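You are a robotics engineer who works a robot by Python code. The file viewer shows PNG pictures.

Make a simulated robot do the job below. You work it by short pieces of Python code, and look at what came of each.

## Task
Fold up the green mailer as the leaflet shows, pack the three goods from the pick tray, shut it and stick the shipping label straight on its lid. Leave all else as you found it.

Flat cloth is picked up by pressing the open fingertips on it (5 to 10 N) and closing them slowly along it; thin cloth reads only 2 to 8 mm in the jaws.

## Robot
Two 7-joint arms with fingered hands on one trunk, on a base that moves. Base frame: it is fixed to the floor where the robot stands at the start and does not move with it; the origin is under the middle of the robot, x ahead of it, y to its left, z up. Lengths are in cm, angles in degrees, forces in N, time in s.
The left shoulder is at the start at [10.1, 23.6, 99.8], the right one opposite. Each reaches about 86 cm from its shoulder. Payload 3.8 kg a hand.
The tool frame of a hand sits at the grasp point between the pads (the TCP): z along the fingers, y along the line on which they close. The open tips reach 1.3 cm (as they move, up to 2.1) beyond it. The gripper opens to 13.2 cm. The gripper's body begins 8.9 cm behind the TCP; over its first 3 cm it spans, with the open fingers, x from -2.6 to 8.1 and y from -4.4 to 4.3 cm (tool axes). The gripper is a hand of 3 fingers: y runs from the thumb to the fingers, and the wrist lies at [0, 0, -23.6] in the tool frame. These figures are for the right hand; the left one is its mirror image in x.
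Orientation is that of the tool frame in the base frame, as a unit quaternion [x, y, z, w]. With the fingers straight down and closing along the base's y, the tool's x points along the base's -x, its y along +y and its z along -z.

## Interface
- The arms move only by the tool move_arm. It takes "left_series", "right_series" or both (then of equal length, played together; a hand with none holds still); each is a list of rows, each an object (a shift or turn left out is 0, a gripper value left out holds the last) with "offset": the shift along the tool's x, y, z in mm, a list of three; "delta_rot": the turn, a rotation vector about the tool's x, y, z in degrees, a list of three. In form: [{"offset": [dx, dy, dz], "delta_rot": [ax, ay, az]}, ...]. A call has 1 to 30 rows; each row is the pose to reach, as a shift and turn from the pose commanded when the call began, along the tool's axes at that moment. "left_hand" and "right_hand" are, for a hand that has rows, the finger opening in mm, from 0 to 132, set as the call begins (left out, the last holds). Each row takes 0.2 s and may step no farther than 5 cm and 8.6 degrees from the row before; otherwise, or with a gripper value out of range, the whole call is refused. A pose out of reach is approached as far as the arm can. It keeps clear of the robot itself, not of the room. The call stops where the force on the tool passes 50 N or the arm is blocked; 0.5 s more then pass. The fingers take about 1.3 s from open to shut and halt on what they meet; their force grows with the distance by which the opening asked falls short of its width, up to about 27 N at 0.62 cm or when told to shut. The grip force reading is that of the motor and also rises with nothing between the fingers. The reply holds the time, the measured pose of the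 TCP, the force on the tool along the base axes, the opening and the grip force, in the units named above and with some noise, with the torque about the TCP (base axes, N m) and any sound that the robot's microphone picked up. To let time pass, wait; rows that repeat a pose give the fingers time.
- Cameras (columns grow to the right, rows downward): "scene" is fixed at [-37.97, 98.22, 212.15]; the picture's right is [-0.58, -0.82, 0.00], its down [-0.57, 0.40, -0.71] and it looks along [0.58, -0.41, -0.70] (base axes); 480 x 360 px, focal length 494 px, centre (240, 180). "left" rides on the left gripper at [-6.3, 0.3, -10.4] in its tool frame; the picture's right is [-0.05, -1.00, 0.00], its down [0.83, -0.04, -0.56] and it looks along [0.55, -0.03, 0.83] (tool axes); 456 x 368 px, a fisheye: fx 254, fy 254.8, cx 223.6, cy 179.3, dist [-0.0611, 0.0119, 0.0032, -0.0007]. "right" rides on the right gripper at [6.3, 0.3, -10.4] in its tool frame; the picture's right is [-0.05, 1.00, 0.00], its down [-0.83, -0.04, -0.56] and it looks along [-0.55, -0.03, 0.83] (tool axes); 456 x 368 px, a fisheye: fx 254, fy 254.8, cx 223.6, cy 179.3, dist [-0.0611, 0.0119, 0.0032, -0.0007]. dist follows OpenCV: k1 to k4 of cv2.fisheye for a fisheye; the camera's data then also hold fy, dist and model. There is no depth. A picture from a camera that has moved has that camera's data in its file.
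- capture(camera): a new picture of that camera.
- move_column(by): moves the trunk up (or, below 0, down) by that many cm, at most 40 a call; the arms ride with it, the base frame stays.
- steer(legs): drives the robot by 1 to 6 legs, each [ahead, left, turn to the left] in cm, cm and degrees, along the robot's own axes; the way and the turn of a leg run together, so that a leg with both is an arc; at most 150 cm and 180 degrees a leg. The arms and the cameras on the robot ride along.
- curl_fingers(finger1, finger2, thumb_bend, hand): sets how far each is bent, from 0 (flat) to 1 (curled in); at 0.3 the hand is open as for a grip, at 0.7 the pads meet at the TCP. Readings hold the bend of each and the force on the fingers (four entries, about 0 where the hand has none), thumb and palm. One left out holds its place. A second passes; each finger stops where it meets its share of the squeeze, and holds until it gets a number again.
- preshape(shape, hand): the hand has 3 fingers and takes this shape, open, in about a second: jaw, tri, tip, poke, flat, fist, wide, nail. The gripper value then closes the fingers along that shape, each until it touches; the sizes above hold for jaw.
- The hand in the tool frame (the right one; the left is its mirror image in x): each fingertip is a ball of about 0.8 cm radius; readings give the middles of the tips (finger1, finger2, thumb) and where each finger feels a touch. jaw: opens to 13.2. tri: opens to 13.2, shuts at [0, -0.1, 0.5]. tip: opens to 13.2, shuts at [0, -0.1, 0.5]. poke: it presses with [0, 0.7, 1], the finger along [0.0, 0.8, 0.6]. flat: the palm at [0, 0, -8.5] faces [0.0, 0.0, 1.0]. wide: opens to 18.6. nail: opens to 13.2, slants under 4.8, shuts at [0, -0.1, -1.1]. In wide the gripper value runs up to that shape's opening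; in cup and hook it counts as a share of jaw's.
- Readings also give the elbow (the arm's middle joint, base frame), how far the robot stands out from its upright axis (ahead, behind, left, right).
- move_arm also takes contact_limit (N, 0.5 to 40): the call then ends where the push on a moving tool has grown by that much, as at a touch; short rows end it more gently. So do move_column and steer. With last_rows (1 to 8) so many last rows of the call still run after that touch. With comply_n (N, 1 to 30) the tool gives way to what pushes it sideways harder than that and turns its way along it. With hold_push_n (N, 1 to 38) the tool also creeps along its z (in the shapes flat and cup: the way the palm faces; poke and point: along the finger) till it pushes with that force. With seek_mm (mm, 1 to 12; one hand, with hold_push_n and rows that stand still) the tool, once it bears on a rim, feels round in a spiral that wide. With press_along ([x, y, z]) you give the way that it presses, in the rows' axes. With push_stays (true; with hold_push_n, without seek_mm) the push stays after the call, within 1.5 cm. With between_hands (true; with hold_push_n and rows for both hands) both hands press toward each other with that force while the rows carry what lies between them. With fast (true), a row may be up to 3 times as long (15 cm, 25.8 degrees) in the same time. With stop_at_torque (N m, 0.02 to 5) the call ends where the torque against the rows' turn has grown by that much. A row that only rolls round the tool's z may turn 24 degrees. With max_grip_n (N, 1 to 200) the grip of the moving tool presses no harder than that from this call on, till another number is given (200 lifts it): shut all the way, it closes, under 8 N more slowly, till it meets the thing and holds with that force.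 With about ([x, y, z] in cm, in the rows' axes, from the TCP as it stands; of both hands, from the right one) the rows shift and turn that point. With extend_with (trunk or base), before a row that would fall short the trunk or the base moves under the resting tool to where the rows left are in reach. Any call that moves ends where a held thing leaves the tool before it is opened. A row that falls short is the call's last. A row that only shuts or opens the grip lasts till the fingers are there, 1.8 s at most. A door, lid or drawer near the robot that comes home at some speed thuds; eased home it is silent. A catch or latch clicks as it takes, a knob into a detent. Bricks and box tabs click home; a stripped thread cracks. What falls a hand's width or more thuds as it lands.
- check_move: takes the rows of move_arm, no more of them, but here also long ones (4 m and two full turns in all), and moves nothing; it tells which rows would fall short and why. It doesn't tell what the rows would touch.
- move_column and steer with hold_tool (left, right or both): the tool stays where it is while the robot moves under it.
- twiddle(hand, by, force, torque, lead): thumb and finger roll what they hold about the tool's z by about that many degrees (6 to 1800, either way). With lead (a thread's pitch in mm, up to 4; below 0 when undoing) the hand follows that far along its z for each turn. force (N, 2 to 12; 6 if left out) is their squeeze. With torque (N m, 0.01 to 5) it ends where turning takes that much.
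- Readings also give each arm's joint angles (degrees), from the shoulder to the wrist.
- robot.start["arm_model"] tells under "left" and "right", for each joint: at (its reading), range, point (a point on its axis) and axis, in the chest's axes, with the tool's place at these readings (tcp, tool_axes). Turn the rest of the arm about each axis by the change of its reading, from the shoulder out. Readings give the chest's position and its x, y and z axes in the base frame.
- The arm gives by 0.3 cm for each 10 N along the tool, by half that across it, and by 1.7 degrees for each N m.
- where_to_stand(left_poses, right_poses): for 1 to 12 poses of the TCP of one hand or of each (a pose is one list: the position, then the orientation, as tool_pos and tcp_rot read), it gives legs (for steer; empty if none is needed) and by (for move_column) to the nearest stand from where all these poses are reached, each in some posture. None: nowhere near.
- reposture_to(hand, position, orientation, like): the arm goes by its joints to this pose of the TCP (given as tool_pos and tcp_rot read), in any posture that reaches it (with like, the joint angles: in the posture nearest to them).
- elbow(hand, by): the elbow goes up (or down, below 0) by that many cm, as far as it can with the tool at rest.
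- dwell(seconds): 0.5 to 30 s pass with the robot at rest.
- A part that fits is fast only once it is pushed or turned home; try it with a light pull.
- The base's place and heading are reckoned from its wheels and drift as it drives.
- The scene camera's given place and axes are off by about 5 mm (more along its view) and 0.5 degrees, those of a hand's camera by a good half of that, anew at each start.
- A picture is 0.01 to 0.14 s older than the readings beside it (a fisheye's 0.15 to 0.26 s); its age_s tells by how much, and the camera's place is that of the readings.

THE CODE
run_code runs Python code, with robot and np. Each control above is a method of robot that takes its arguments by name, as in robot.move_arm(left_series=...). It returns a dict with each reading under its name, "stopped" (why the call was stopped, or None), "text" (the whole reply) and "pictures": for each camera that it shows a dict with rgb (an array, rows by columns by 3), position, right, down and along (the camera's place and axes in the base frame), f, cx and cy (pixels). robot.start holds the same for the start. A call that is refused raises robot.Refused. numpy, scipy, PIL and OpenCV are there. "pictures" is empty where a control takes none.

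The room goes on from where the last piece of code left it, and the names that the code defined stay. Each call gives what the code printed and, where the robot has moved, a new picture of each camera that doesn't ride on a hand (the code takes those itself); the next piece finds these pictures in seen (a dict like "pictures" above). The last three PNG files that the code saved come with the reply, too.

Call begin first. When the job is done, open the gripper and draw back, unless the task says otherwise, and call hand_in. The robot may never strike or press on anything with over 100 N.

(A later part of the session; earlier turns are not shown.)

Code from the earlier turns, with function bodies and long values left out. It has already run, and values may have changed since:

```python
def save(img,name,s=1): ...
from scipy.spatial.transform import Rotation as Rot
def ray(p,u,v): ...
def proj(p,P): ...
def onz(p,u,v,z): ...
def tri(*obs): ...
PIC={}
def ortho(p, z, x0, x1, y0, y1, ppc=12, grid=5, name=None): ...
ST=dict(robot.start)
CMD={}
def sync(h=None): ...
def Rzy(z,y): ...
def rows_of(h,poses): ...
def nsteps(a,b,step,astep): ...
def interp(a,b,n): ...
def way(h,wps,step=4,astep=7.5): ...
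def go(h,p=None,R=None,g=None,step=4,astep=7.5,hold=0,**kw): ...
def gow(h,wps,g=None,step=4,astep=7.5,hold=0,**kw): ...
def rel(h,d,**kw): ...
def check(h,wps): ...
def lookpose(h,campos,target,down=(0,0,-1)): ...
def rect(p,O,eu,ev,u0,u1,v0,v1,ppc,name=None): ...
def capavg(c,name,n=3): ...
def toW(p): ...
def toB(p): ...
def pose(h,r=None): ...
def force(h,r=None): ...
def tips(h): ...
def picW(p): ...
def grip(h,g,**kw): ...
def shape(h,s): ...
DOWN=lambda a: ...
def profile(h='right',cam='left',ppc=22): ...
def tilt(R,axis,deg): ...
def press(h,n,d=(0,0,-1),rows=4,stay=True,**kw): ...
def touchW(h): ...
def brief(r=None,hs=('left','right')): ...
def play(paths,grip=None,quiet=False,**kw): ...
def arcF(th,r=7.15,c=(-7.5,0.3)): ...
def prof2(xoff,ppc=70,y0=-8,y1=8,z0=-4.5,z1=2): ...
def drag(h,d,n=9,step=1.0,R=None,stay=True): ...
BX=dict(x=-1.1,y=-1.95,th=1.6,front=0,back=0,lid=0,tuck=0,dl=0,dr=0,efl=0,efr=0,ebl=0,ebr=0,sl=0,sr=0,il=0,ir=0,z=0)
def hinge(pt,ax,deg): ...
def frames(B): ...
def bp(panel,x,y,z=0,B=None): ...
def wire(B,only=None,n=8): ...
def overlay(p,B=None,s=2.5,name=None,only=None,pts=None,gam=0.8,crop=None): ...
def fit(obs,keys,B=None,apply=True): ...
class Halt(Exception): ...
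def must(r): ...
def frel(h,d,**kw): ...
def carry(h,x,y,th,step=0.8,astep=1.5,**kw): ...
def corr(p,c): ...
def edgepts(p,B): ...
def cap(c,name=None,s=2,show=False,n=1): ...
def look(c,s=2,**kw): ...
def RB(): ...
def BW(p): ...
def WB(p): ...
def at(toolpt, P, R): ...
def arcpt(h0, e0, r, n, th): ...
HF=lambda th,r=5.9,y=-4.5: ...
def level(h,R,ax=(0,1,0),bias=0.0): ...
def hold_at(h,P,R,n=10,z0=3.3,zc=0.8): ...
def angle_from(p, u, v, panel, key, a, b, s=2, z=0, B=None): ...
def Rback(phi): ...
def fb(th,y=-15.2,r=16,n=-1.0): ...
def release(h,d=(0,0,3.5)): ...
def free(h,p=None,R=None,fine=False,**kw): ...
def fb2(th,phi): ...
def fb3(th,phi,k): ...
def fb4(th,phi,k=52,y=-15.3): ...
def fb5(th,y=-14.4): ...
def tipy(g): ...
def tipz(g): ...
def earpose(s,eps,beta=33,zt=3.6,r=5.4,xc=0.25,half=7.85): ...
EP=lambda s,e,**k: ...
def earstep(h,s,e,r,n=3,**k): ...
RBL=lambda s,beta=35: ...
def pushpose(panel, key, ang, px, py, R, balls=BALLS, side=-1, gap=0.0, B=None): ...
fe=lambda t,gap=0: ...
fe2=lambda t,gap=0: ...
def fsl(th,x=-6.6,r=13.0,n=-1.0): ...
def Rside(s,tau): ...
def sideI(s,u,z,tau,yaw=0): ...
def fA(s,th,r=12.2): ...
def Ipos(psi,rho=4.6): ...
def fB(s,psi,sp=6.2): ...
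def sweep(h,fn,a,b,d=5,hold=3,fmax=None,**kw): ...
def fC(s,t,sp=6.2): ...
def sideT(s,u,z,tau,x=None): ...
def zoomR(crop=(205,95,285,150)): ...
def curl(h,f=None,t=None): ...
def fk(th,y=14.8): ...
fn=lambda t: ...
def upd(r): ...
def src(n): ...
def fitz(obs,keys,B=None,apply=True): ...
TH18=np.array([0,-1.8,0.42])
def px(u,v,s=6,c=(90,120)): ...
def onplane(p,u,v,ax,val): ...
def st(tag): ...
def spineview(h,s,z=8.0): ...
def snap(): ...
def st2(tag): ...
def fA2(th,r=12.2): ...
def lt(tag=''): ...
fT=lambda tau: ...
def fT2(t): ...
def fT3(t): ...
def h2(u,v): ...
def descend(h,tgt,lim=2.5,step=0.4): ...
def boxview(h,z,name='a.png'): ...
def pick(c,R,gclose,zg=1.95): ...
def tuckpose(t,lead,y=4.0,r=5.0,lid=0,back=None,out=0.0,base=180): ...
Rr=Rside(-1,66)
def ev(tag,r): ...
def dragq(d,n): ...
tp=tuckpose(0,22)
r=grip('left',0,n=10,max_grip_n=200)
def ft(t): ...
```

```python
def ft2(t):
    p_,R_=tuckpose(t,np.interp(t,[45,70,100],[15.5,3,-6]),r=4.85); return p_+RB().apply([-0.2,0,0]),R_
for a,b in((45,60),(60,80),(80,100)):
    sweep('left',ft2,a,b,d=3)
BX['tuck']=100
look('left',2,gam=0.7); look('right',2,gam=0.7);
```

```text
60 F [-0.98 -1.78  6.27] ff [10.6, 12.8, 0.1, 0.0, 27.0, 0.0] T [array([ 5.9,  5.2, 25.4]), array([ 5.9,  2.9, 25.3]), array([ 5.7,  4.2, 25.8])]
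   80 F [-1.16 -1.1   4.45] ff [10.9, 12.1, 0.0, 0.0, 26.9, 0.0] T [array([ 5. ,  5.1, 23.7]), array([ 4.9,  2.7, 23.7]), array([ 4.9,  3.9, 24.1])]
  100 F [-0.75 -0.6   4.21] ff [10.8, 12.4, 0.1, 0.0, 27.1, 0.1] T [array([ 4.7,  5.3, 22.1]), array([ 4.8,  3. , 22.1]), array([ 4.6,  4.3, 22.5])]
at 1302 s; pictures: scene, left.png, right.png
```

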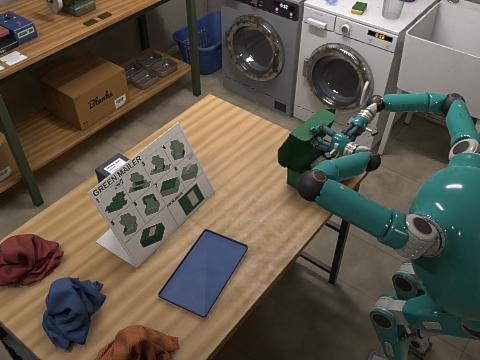

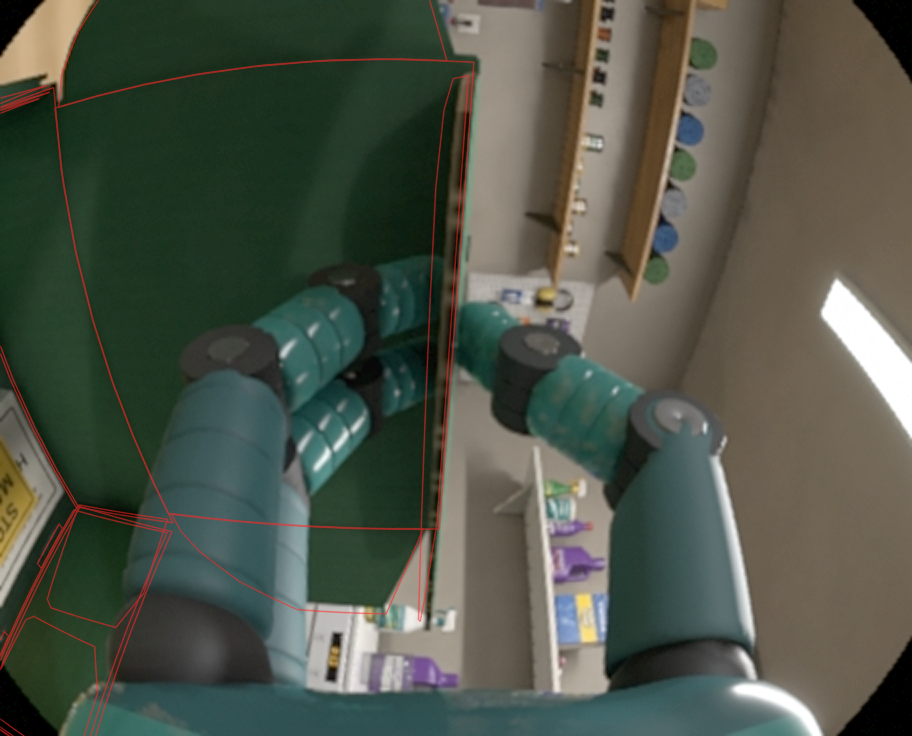

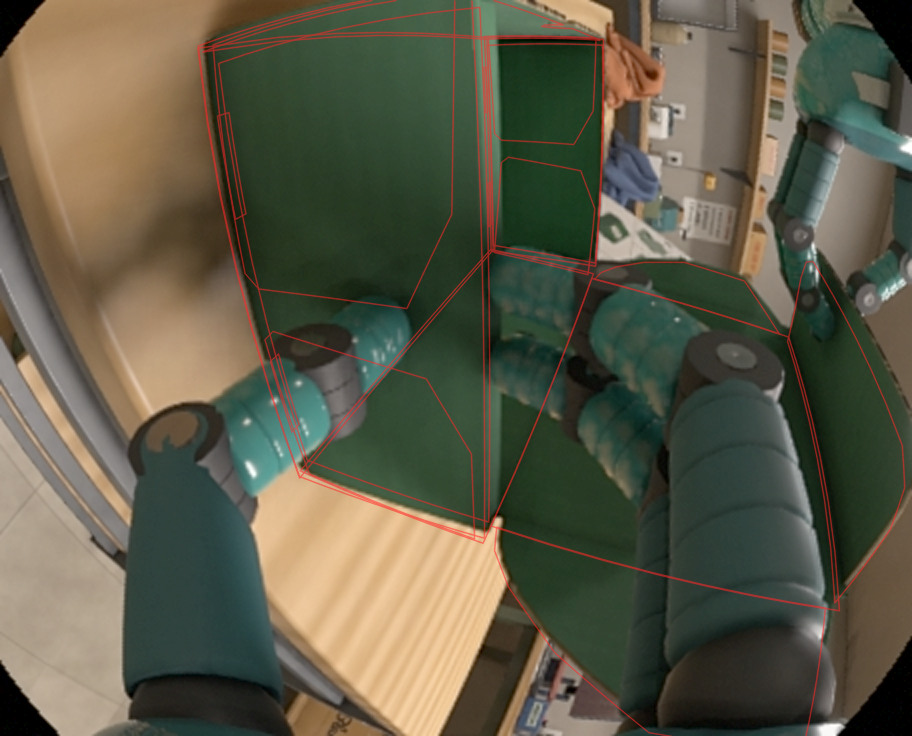

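```python
upd(robot.dwell(seconds=2))
for a,b in((100,85),(85,75),(75,67)):
    sweep('left',ft2,a,b,d=3)
grip('left',45,n=5,quiet=True); sync('left')
p_,R_=CMD['left']
free('left',p_-R_.apply([0,0,5.0]),R_,step=1.5)
BX['tuck']=60; BX['y']+=0.3
look('left',2,gam=0.7); look('right',2,gam=0.7);
```

```text
85 F [-0.34 -1.54  0.07] ff [12.2, 13.3, 0.0, 0.0, 25.5, 0.0] T [array([ 4.8,  5.2, 23.2]), array([ 4.9,  2.9, 23.1]), array([ 4.7,  4. , 23.4])]
   75 F [-0.16 -0.59  0.05] ff [11.5, 13.1, 0.0, 0.1, 24.6, 0.0] T [array([ 5.2,  5.3, 23.8]), array([ 5.1,  3. , 23.9]), array([ 5. ,  4.1, 24.2])]
   67 F [-0.42 -1.72  0.32] ff [11.9, 13.7, 0.1, 0.0, 23.9, 0.0] T [array([ 5.5,  5.3, 24.4]), array([ 5.5,  3. , 24.4]), array([ 5.4,  4.1, 24.8])]
at 1313 s; pictures: scene, left.png, right.png
```

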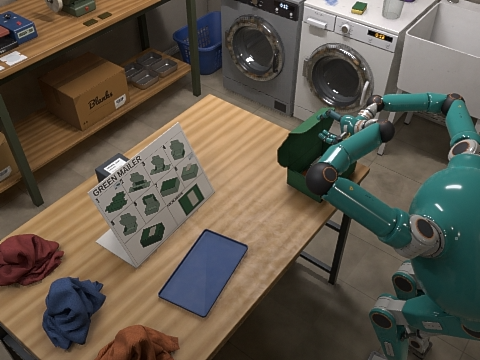

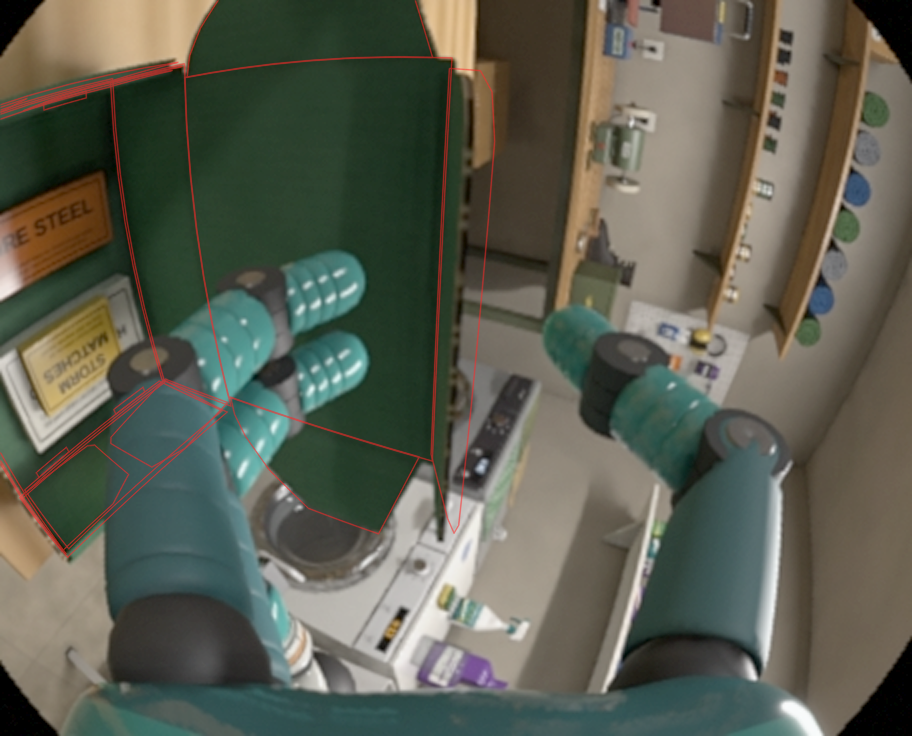

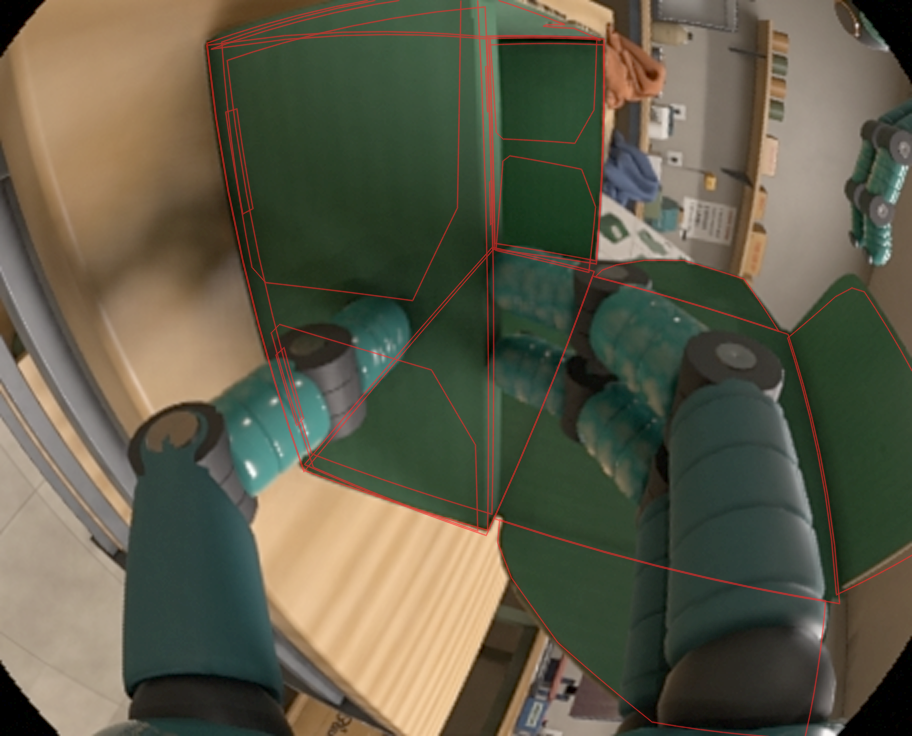

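```python
BX['tuck']=68
r=dragq([0,0,0],4); r=release('right',(0,-0.3,1.5))
free('right',*at((0,0,0),(-3,-16,14),Rside(-1,45)))
BL=np.array([[-1.2,0.03,0.28],[1.2,0.03,0.28],[0,-0.16,0.18]])
def dustpose(s,th,gap=0.0,h=4.8,r=4.2,lean=1.0,tau=55):
    phi=lean*min(max(th,0)/40,1)*0.11*(h/r)*np.cos(np.radians(th))/0.4*57.3
    B=dict(BX,lid=phi)
    return pushpose('dl' if s>0 else 'dr','dl' if s>0 else 'dr',th,15.1+h,s*(10.4+r),RB()*Rside(s,tau),balls=BL,gap=gap,B=B)
for th in (0,20,40,60,88): print(th,WB(dustpose(1,th)[0]).round(1))
RFW=tilt(DOWN(180),(0,1,0),-8)
check('right',[at((0,0,0),(-7.7,3,12),RFW),at((0,0,0.35),(-7.7,3,5.5),RFW)])
check('left',[at((0,0,0),(-4,18,24),Rside(1,30)),at((0,0,0),(5,23,17),Rside(1,50)),at((0,0,0),(12,21,14),Rside(1,55)),dustpose(1,-10),dustpose(1,40),dustpose(1,88)]);
```

```text
0 [11.  14.8 12.4]
20 [ 8.8 14.9 12.5]
40 [ 6.9 14.5 12.2]
60 [ 6.  13.7 12.4]
88 [ 4.7 11.8 12.9]
right hand would fall short: row 1, 2 (row 1: the arm would meet the other arm; short by 3.3 cm and 17.0 degrees; the last pose is in reach with the trunk moved by 10.0 cm; with extend_with the robot looks for a place from which the rows are in reach)
right fingertips at the last pose, as now bent (base frame): [[46.2, -6.7, 85.1], [45.7, -4.4, 85.1], [49.3, -4.8, 85.7]]
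every row is in reach
left fingertips at the last pose, as now bent (base frame): [[57.0, 3.8, 95.1], [59.4, 4.3, 95.1], [57.4, 7.6, 90.1]]
at 1316 s; pictures: scene
```

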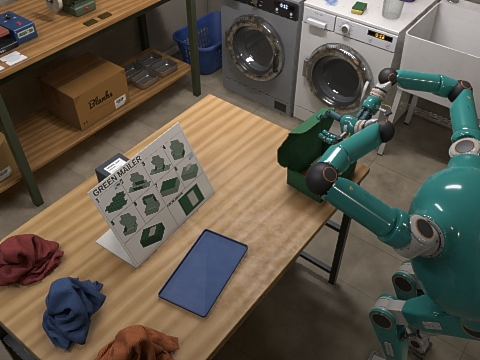

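```python
free('left',*at((0,0,0),(-5,12,25),tilt(DOWN(210),(0,1,0),-35)),g=0)
free('left',*at((0,0,0),(-3,20,23),Rside(1,30)))
free('left',*at((0,0,0),(5,22,17),Rside(1,50)))
grip('left',0,n=3,quiet=True)
free('left',*at((0,0,0),(12.5,20.5,14),Rside(1,55)))
free('left',*dustpose(1,-3,gap=0.8),fine=True)
free('right',*at((0,0,0),(-8,-6,15),tilt(DOWN(150),(0,1,0),-8)),g=30)
free('right',*at((0,0,0),(-7.7,3,11.5),RFW),fine=True)
look('left',2,gam=0.7); look('right',2,gam=0.7);
```

```text
at 1333 s; pictures: scene, left.png, right.png
```

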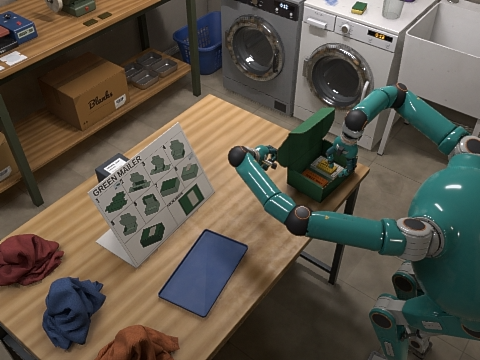

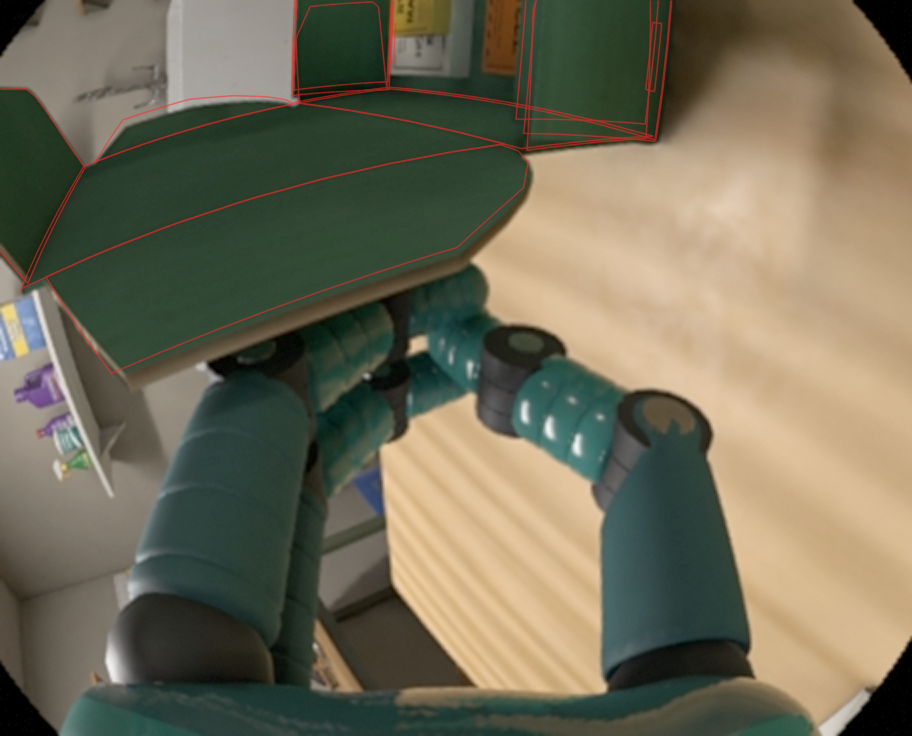

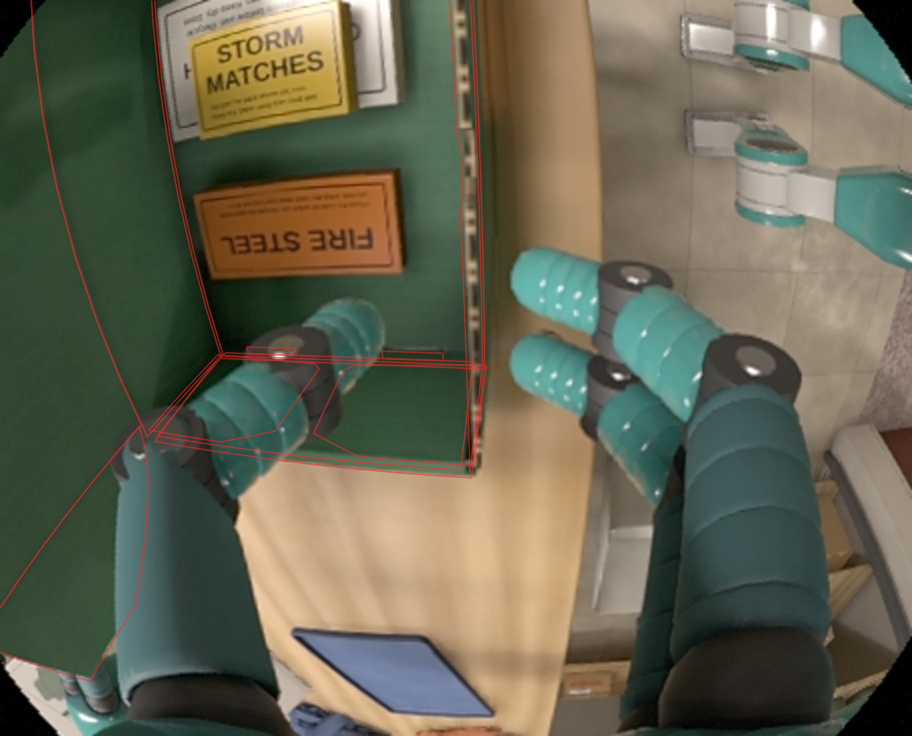

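```python
free('right',*at((0,0,0.35),(-7.8,3,5.5),RFW),step=2,fine=True)
r=grip('right',0,n=10,max_grip_n=200)
r=go('right',CMD['right'][0]+np.array([0,0,-0.2]),hold=3)
fd=lambda th: dustpose(1,th)
go('left',*fd(0),step=0.5,quiet=True)
for a,b in((0,20),(20,40),(40,60)):
    sweep('left',fd,a,b,d=4); print('   FR',force('right').round(1))
BX['dl']=60
look('left',2,gam=0.7); look('right',2,gam=0.7);
```

```text
R p [-14.31  -9.23   5.77] z [ 0.14 -0.   -0.99] y [-0.99  0.07 -0.14] F [0.2 0.1 0. ] w 0.0 ff [11.4, 14.1, 25.6, 0.0] T [array([-14.47, -10.31,   5.22]), array([-14.38,  -8.05,   5.11]), array([-14.16,  -9.21,   5.42])]
R p [-14.29  -9.44   5.87] z [ 0.14 -0.   -0.99] y [-0.99  0.07 -0.14] F [ 0.2 -0.1  1.9] w 0.0 ff [11.5, 14.4, 26.3, 0.0] T [array([-14.47, -10.51,   5.42]), array([-14.38,  -8.17,   5.23]), array([-14.14,  -9.47,   5.52])]
   20 F [1.39 0.36 0.47] ff [0.4, 0.0, 0.1, 0.1, 0.1, 0.1] T [array([ 6.7, 14.5, 14.6]), None, None]
   FR [-0.9 -0.1  3. ]
   40 F [3.4  2.18 0.98] ff [0.0, 0.0, 0.0, 0.1, 0.0, 0.0] T None
   FR [-1.7 -0.6  2.9]
   60 F [ 2.27  2.7  -0.14] ff [0.1, 0.0, 0.0, 0.0, 0.1, 0.0] T None
   FR [-2.3 -1.5  3.1]
at 1347 s; pictures: scene, left.png, right.png
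```

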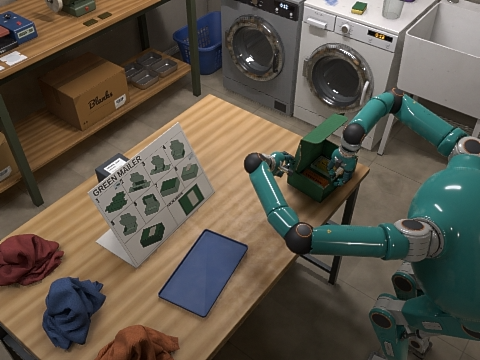

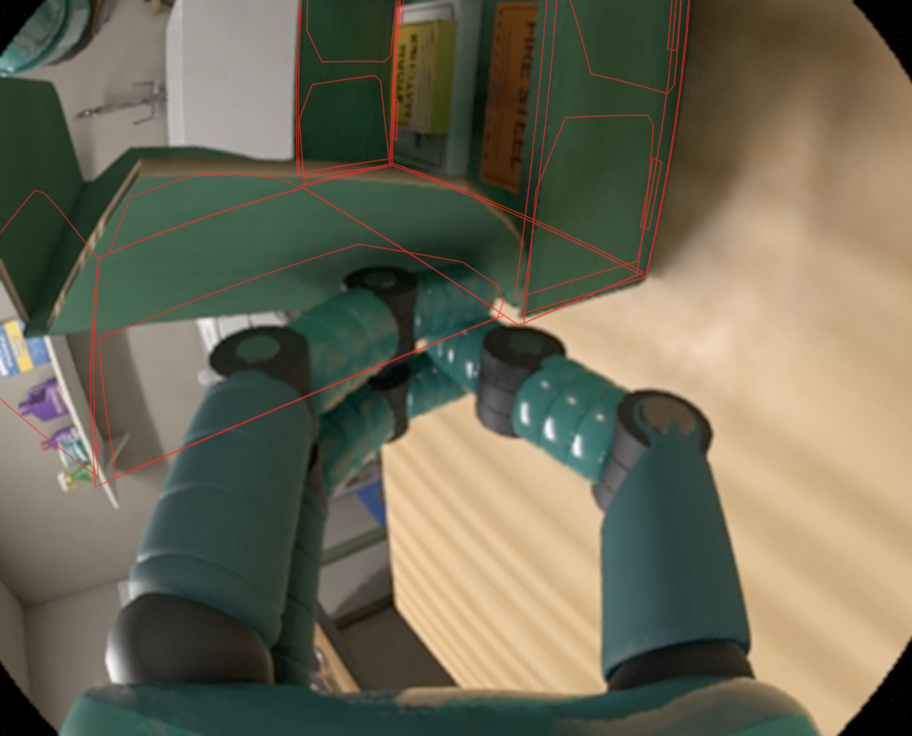

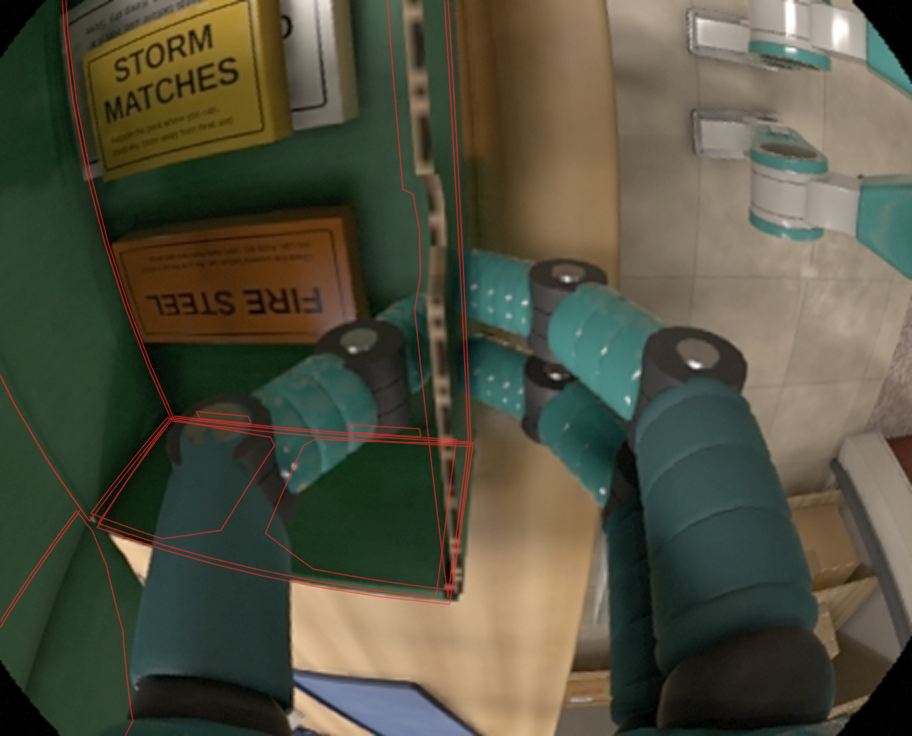

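```python
pl=PIC['left']
BX.update(lid=20,dl=50)
fitz([(pl,2,[(('lid',29.9,10.4,-0.2),(32,332)),(('dl',27,17,-0.14),(137,163)),(('dl',21.7,17,-0.14),(397,170)),(('dl',15.3,10.4,-0.14),(497,300))])],['back','lid','dl'])
overlay(pl,s=4,name='a.png',gam=0.55,only=['lid','dl','sl','il','back','tuck'],crop=(0,30,340,200));
for k,v in(('a',(15.6,11.6)),('b',(16.5,13.0)),('c',(18.5,15))): print(WB(bp('dl',*v)).round(2))
```

```text
{'back': 91.2, 'lid': 6.39, 'dl': 52.35} res px [ 5.1 19.  -1.6 -2.4 22.  -7.6  2.3 -1.6]
[ 6.38 11.04  8.02]
[ 5.17 11.89  8.76]
[ 3.33 13.11 10.54]
at 1347 s; pictures: a.png
```

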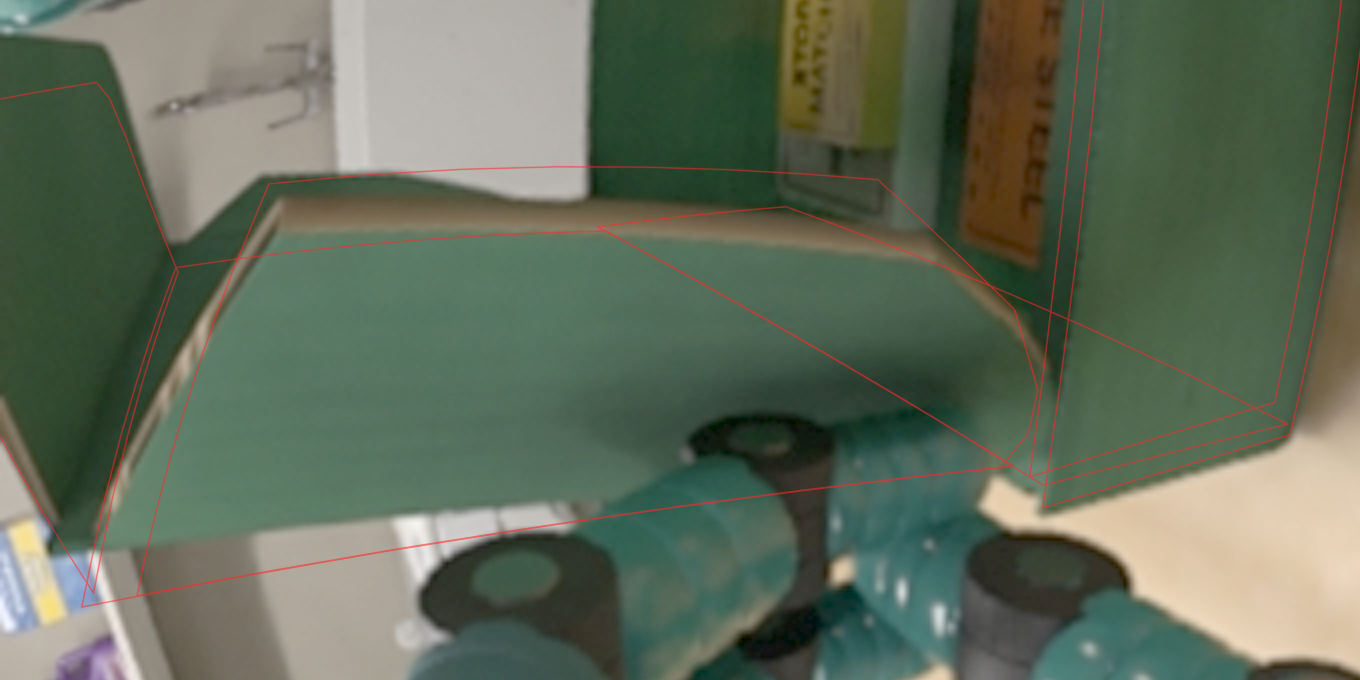

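```python
for a,b in((60,70),(70,80),(80,90)):
    sweep('left',fd,a,b,d=3); print('   FR',force('right').round(1))
    if np.linalg.norm(force('left'))>7: break
BX.update(back=86,lid=2,dl=85)
look('left',2,gam=0.6,only=['lid','dl','sl','il','back','tuck']); look('right',2,gam=0.6);
```

```text
70 F [ 1.8   1.73 -0.02] ff [0.0, 0.0, 0.0, 0.0, 0.0, 0.1] T None
   FR [-1.4 -1.6  2.8]
   80 F [1.16 1.87 0.18] ff [0.0, 0.0, 0.0, 0.0, 0.1, 0.0] T None
   FR [-0.  -1.2  2.8]
   90 F [ 1.03  2.66 -0.43] ff [1.5, 0.6, 0.0, 0.0, 0.1, 0.0] T [array([ 1.9, 10.6, 14.6]), array([ 4.1, 10.4, 14.6]), None]
   FR [-0.6 -1.4  2.7]
at 1351 s; pictures: scene, left.png, right.png
```

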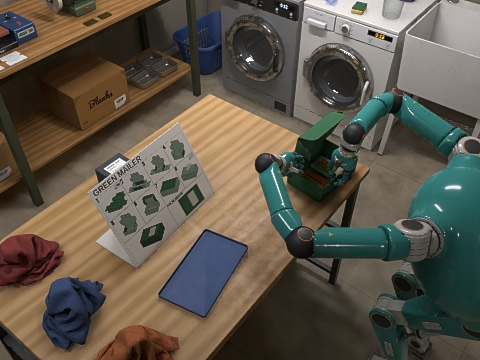

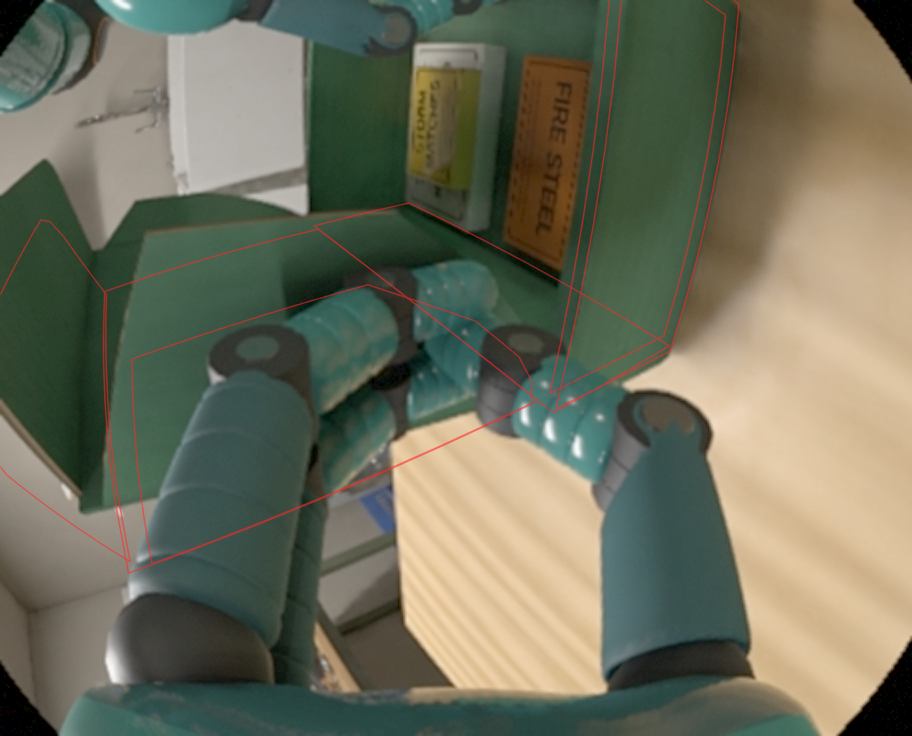

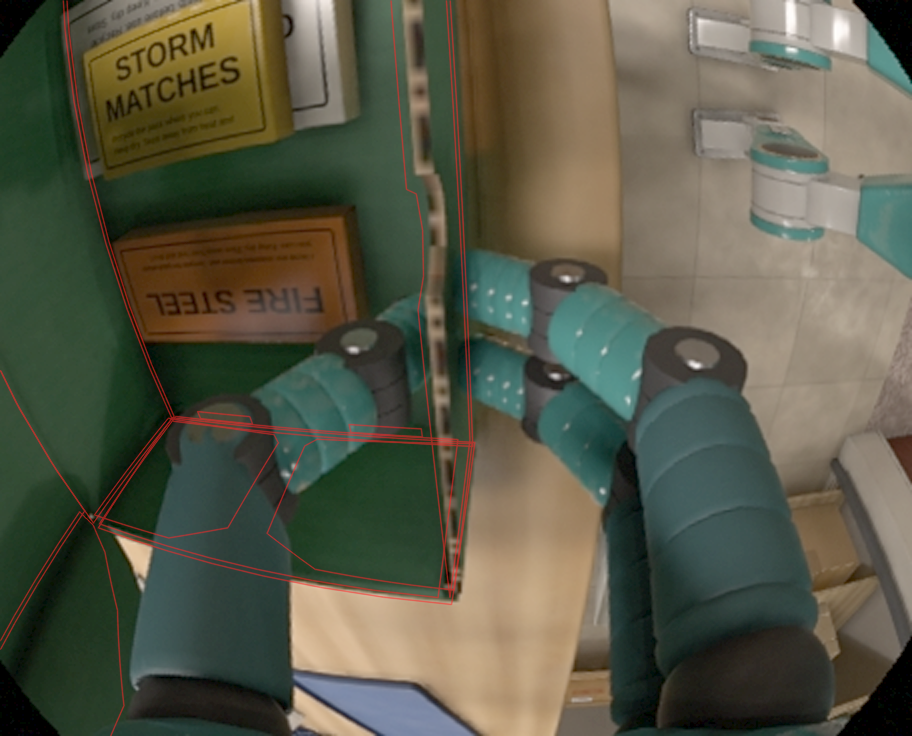

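```python
upd(robot.dwell(seconds=1.5))
p_,R_=CMD['left']
for d in (1.5,3.0,5.0):
    go('left',p_+RB().apply([0,d,0.3*d]),R_,step=0.6,hold=2,quiet=True); print(d,force('left').round(1))
free('left',*at((0,0,0),(4,19,16),Rside(1,55)),g=90,fine=True)
BX.update(back=88,lid=10,dl=55)
look('left',2,gam=0.6,only=['lid','dl','dr','sl','il','back','tuck']);
```

```text
1.5 [0.2 0.7 0.1]
3.0 [ 0.2  0.4 -0.1]
5.0 [-0.1  0.2  0.1]
at 1358 s; pictures: scene, left.png
```

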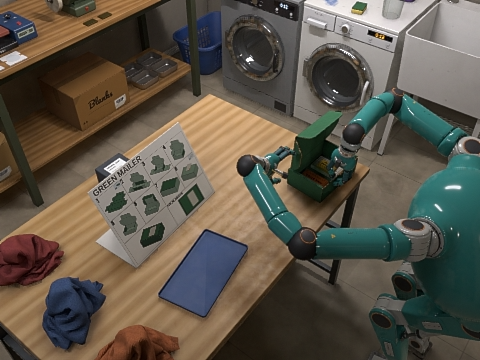

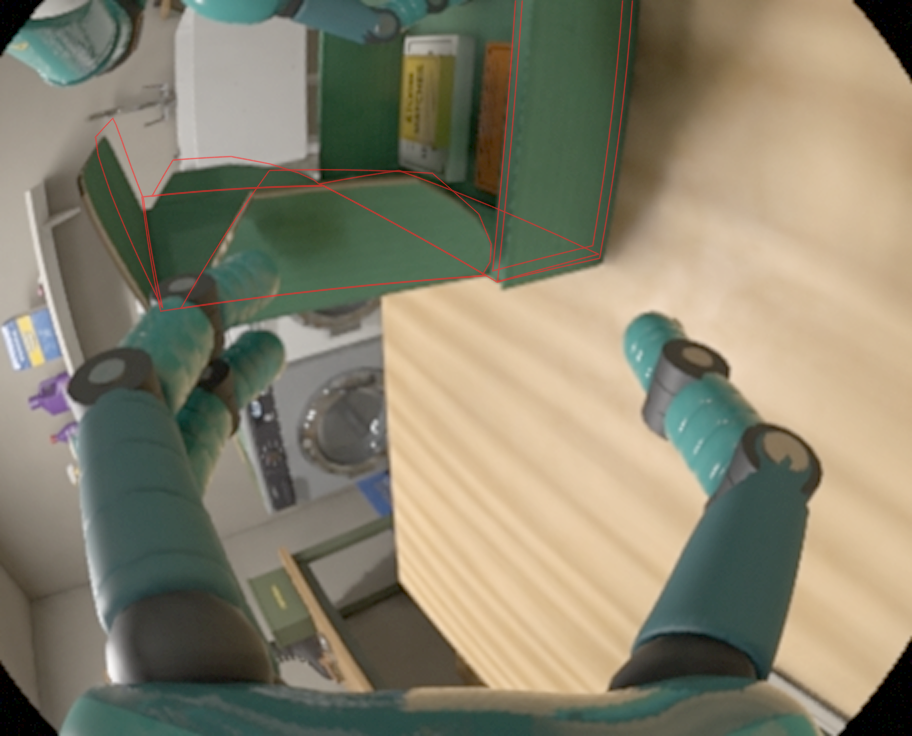

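```python
BX.update(back=87,lid=7,dl=50,tuck=62)
grip('right',35,n=4,quiet=True)
release('right',(0,0,7))
free('right',*at((0,0,0),(-8,-10,16),tilt(DOWN(150),(0,1,0),-8)),g=0)
check('right',[at((0,0,0),(-3,-21,17),Rside(-1,40)),at((0,0,0),(5,-23,16),Rside(-1,55)),at((0,0,0),(12,-21,14),Rside(-1,55)),dustpose(-1,5),dustpose(-1,40),dustpose(-1,90)]);
free('right',*at((0,0,0),(-3,-21,17),Rside(-1,40)))
free('right',*at((0,0,0),(5,-23,16),Rside(-1,55)))
grip('right',0,n=3,quiet=True)
free('right',*at((0,0,0),(12,-21,14),Rside(-1,55)))
free('left',*at((0,0,0),(-5,18,19),Rside(1,35)),g=30)
free('left',*at((0,0,0),(-8.5,6,15),tilt(DOWN(210),(0,1,0),-8)))
free('left',*at((0,0,0),(-7.7,-3,11.5),RFW),fine=True)
look('left',2,gam=0.7); look('right',2,gam=0.7);
```

```text
every row is in reach
right fingertips at the last pose, as now bent (base frame): [[61.0, -15.9, 93.5], [63.3, -15.5, 93.4], [62.5, -17.0, 91.7]]
at 1376 s; pictures: scene, left.png, right.png
```

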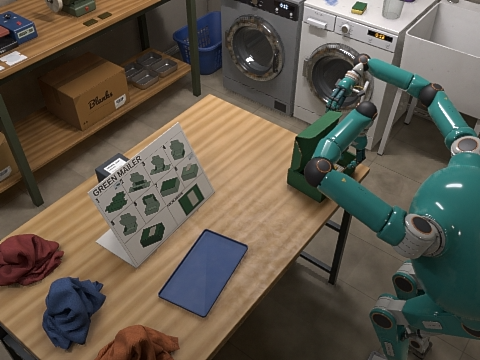

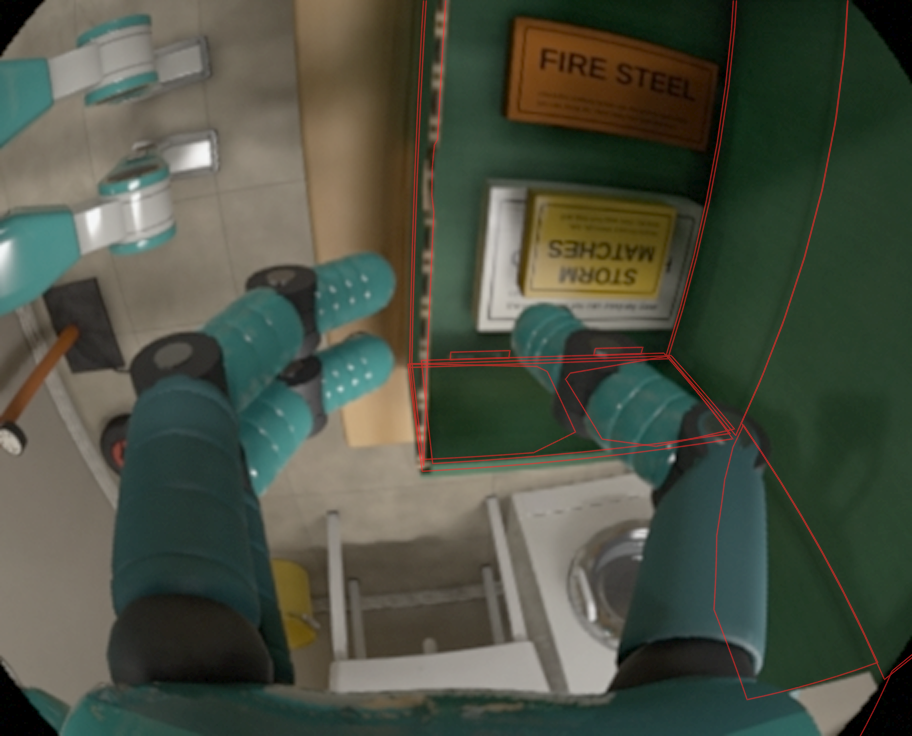

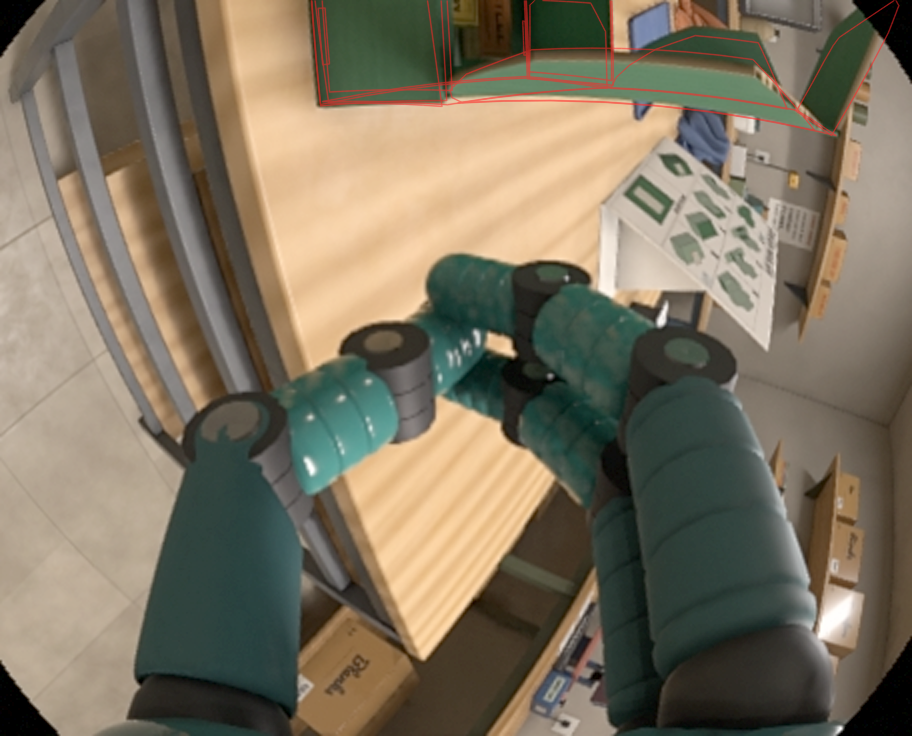

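```python
free('left',*at((0,0,0.35),(-7.8,-3,5.5),RFW),step=2,fine=True)
r=grip('left',0,n=10,max_grip_n=200)
r=go('left',CMD['left'][0]+np.array([0,0,-0.25]),hold=3)
def dustpose2(s,th,gap=0.0,h=4.8,r=4.2,tau=55):
    phi=np.interp(th,[10,40,60,90],[7,15,14,9])
    B=dict(BX,lid=phi,back=87); k='dl' if s>0 else 'dr'
    return pushpose(k,k,th,15.1+h,s*(10.4+r),RB()*Rside(s,tau),balls=BL,gap=gap,B=B)
fd=lambda th: dustpose2(-1,th)
free('right',*dustpose2(-1,5,gap=1.0),step=2)
go('right',*fd(8),step=0.5,quiet=True)
for a,b in((8,30),(30,50),(50,70),(70,80),(80,87)):
    sweep('right',fd,a,b,d=4); print('   FL',force('left').round(1))
    if np.linalg.norm(force('right'))>7: break
BX.update(dr=88,lid=12)
look('left',2,gam=0.7); look('right',2,gam=0.6,only=['lid','dr','sr','ir','back','tuck']);
```

```text
L p [-14.88 -15.37   5.72] z [ 0.13 -0.   -0.99] y [-0.99  0.07 -0.13] F [-0.3  0.1  0.1] w 0.0 ff [13.1, 11.1, 23.8, 0.1] T [array([-14.87, -14.13,   5.14]), array([-15.  , -16.48,   5.2 ]), array([-14.66, -15.44,   5.42])]
L p [-14.79 -15.3    5.73] z [ 0.13 -0.   -0.99] y [-0.99  0.07 -0.13] F [0.2 0.6 2.6] w 0.0 ff [13.6, 11.4, 24.8, 0.0] T [array([-14.68, -14.13,   4.98]), array([-14.89, -16.48,   5.21]), array([-14.54, -15.34,   5.45])]
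   30 F [ 2.04 -0.68  1.31] ff [0.0, 0.0, 0.0, 0.0, 0.0, 0.1] T None
   FL [-0.4  0.7  3.3]
   50 F [ 3.18 -2.11  1.13] ff [0.0, 0.0, 0.0, 0.0, 0.1, 0.1] T None
   FL [-2.2  0.7  3.4]
   70 F [ 1.94 -2.65  0.09] ff [0.1, 0.0, 0.0, 0.1, 0.0, 0.0] T None
   FL [-2.   0.8  3.5]
   80 F [ 0.86 -2.51 -0.09] ff [1.5, 0.0, 0.0, 0.1, 0.0, 0.0] T [array([  2.9, -11.5,  14.1]), None, None]
   FL [-1.7  1.2  3.4]
   87 F [ 1.25 -2.82  0.04] ff [1.9, 0.2, 0.1, 0.0, 0.0, 0.1] T [array([  2.4, -10.9,  14.3]), None, None]
   FL [-0.5  1.1  3.2]
at 1395 s; pictures: scene, left.png, right.png
```

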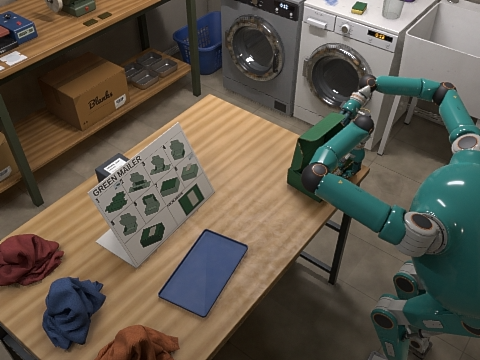

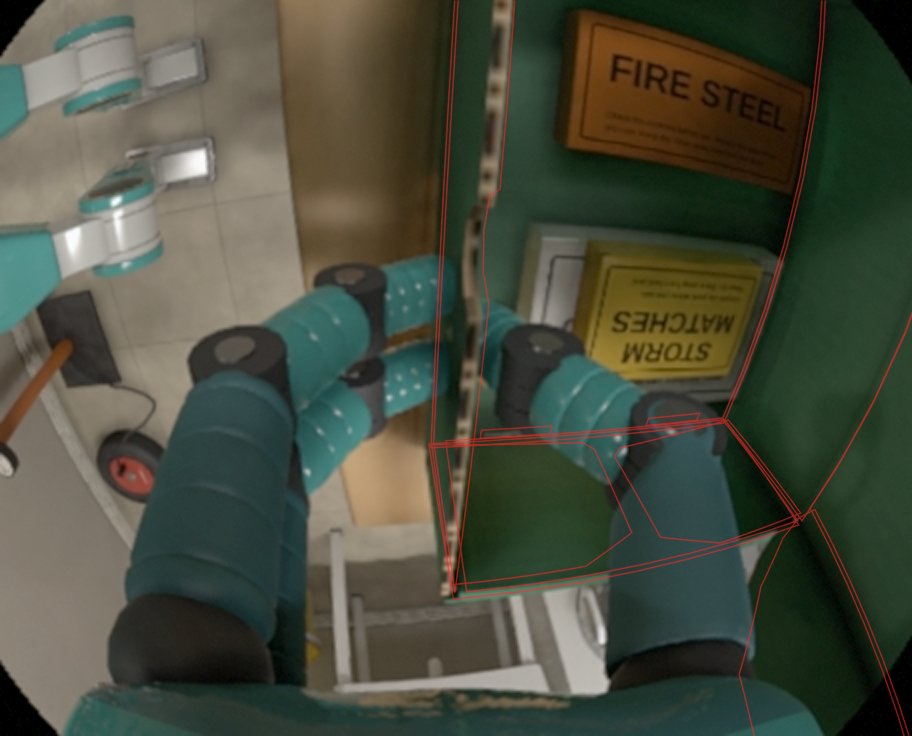

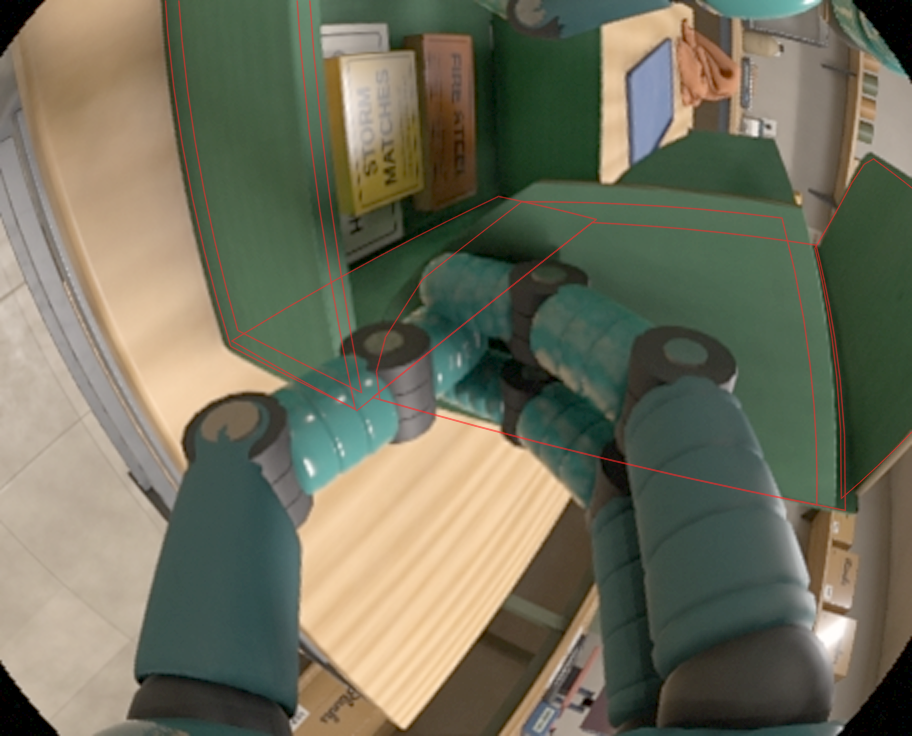

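```python
upd(robot.dwell(seconds=1.0))
p_,R_=CMD['right']
go('right',p_+RB().apply([0,-5,1.5]),R_,step=0.6,hold=1,quiet=True)
free('right',*at((0,0,0),(5,-20,19),Rside(-1,50)),g=49)
grip('left',35,n=4,quiet=True); release('left',(0,0,7))
free('left',*at((0,0,0),(-8.5,7,16),tilt(DOWN(200),(0,1,0),-8)),g=49)
BX.update(dr=50,lid=7)
def g1pose(s,phi,h,dfwd=0,dout=0,alpha=45,yf=11.15,hx=7.8):
    R=DOWN(180-alpha if s>0 else 180+alpha)
    th=np.array([0,-3.3,0.45]); a=np.radians(alpha)
    out=6.55*np.sin(a)-1.2*np.cos(a)
    loc=np.array([1.1-dfwd,s*(yf-out+dout),h])
    Q=Rot.from_rotvec([0,-np.radians(phi),0])
    return at(th,np.array([hx,0,7.66])+Q.apply(loc),Q*R)
PRE=dict(dfwd=-2.2,dout=3.8)
check('right',[at((0,0,0),(8,-17,29),DOWN(190)),g1pose(-1,4,18,**PRE),g1pose(-1,4,11.2,**PRE),g1pose(-1,4,11.2),g1pose(-1,30,11),g1pose(-1,52,10.5)])
check('left',[at((0,0,0),(-2,19,25),DOWN(180)),at((0,0,0),(7,17,29),DOWN(150)),g1pose(1,4,18,**PRE),g1pose(1,4,11.2,**PRE),g1pose(1,4,11.2),g1pose(1,30,11),g1pose(1,52,10.5)]);
```

```text
right hand would fall short: row 2 (row 2: joint 6, 7 at its end (1 is at the shoulder); short by 0.4 cm and 4.0 degrees; another posture of the arm reaches the last pose; with extend_with the robot looks for a place from which the rows are in reach)
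right fingertips at the last pose, as now bent (base frame): [[56.7, -19.3, 91.9], [55.4, -17.9, 90.5], [57.6, -13.5, 94.9]]
every row is in reach
left fingertips at the last pose, as now bent (base frame): [[50.9, 5.7, 91.9], [50.3, 3.8, 90.6], [54.3, 0.9, 95.0]]
at 1406 s; pictures: scene
```

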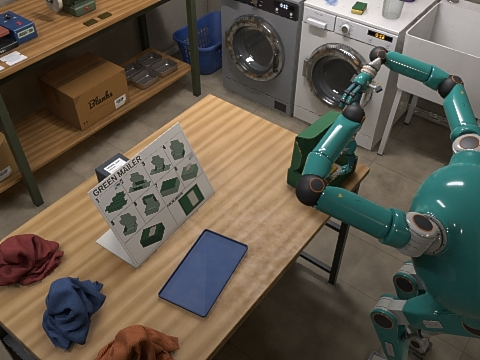

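```python
free('left',*at((0,0,0),(-2,19,25),DOWN(180)))
free('left',*at((0,0,0),(7,17,29),DOWN(150)))
free('left',*g1pose(1,4,18,**PRE),fine=True)
print(ST['left_joint angles'],ST['right_joint angles'])
am=robot.start['arm_model']; print(am['left']['at'],am['right']['at'],am['right']['range'],am['right']['axis'],am['left']['axis'])
print(ST["left joints allow a turn about the tool's z of"] if "left joints allow a turn about the tool's z of" in ST else '', [k for k in ST if 'allow' in k])
look('left',2,gam=0.7);
```

```text
[149.0, 46.0, -83.7, 51.7, -71.4, 108.1, -9.0] [107.7, 85.8, -55.3, 84.4, 139.2, -78.3, -58.4]
[96.22, 85.59, -29.89, 113.3, -73.55, 115.16, -33.44] [132.4, 50.95, -46.59, 112.3, 120.21, -115.16, 11.92] [[-66.0, 170.0], [-23.0, 147.0], [-147.0, 147.0], [2.0, 144.0], [-164.0, 164.0], [-115.0, 115.0], [-172.0, 172.0]] [[0.0, -0.9553, 0.2955], [0.6742, -0.2182, -0.7055], [0.614, -0.3653, 0.6997], [-0.7719, -0.4634, 0.4354], [-0.3858, 0.8856, 0.2585], [0.8251, 0.2059, 0.5262], [0.5376, 0.0002, -0.8432]] [[0.0, -0.9553, -0.2955], [-0.1083, -0.2938, 0.9497], [-0.3659, -0.8765, -0.3129], [0.8553, -0.1842, -0.4842], [-0.1921, 0.7552, -0.6267], [0.7036, 0.5512, 0.4485], [-0.5375, 0.0, 0.8433]]
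[160.0, -190.0] ["left joints allow a turn about the tool's z of"]
at 1410 s; pictures: scene, left.png
```

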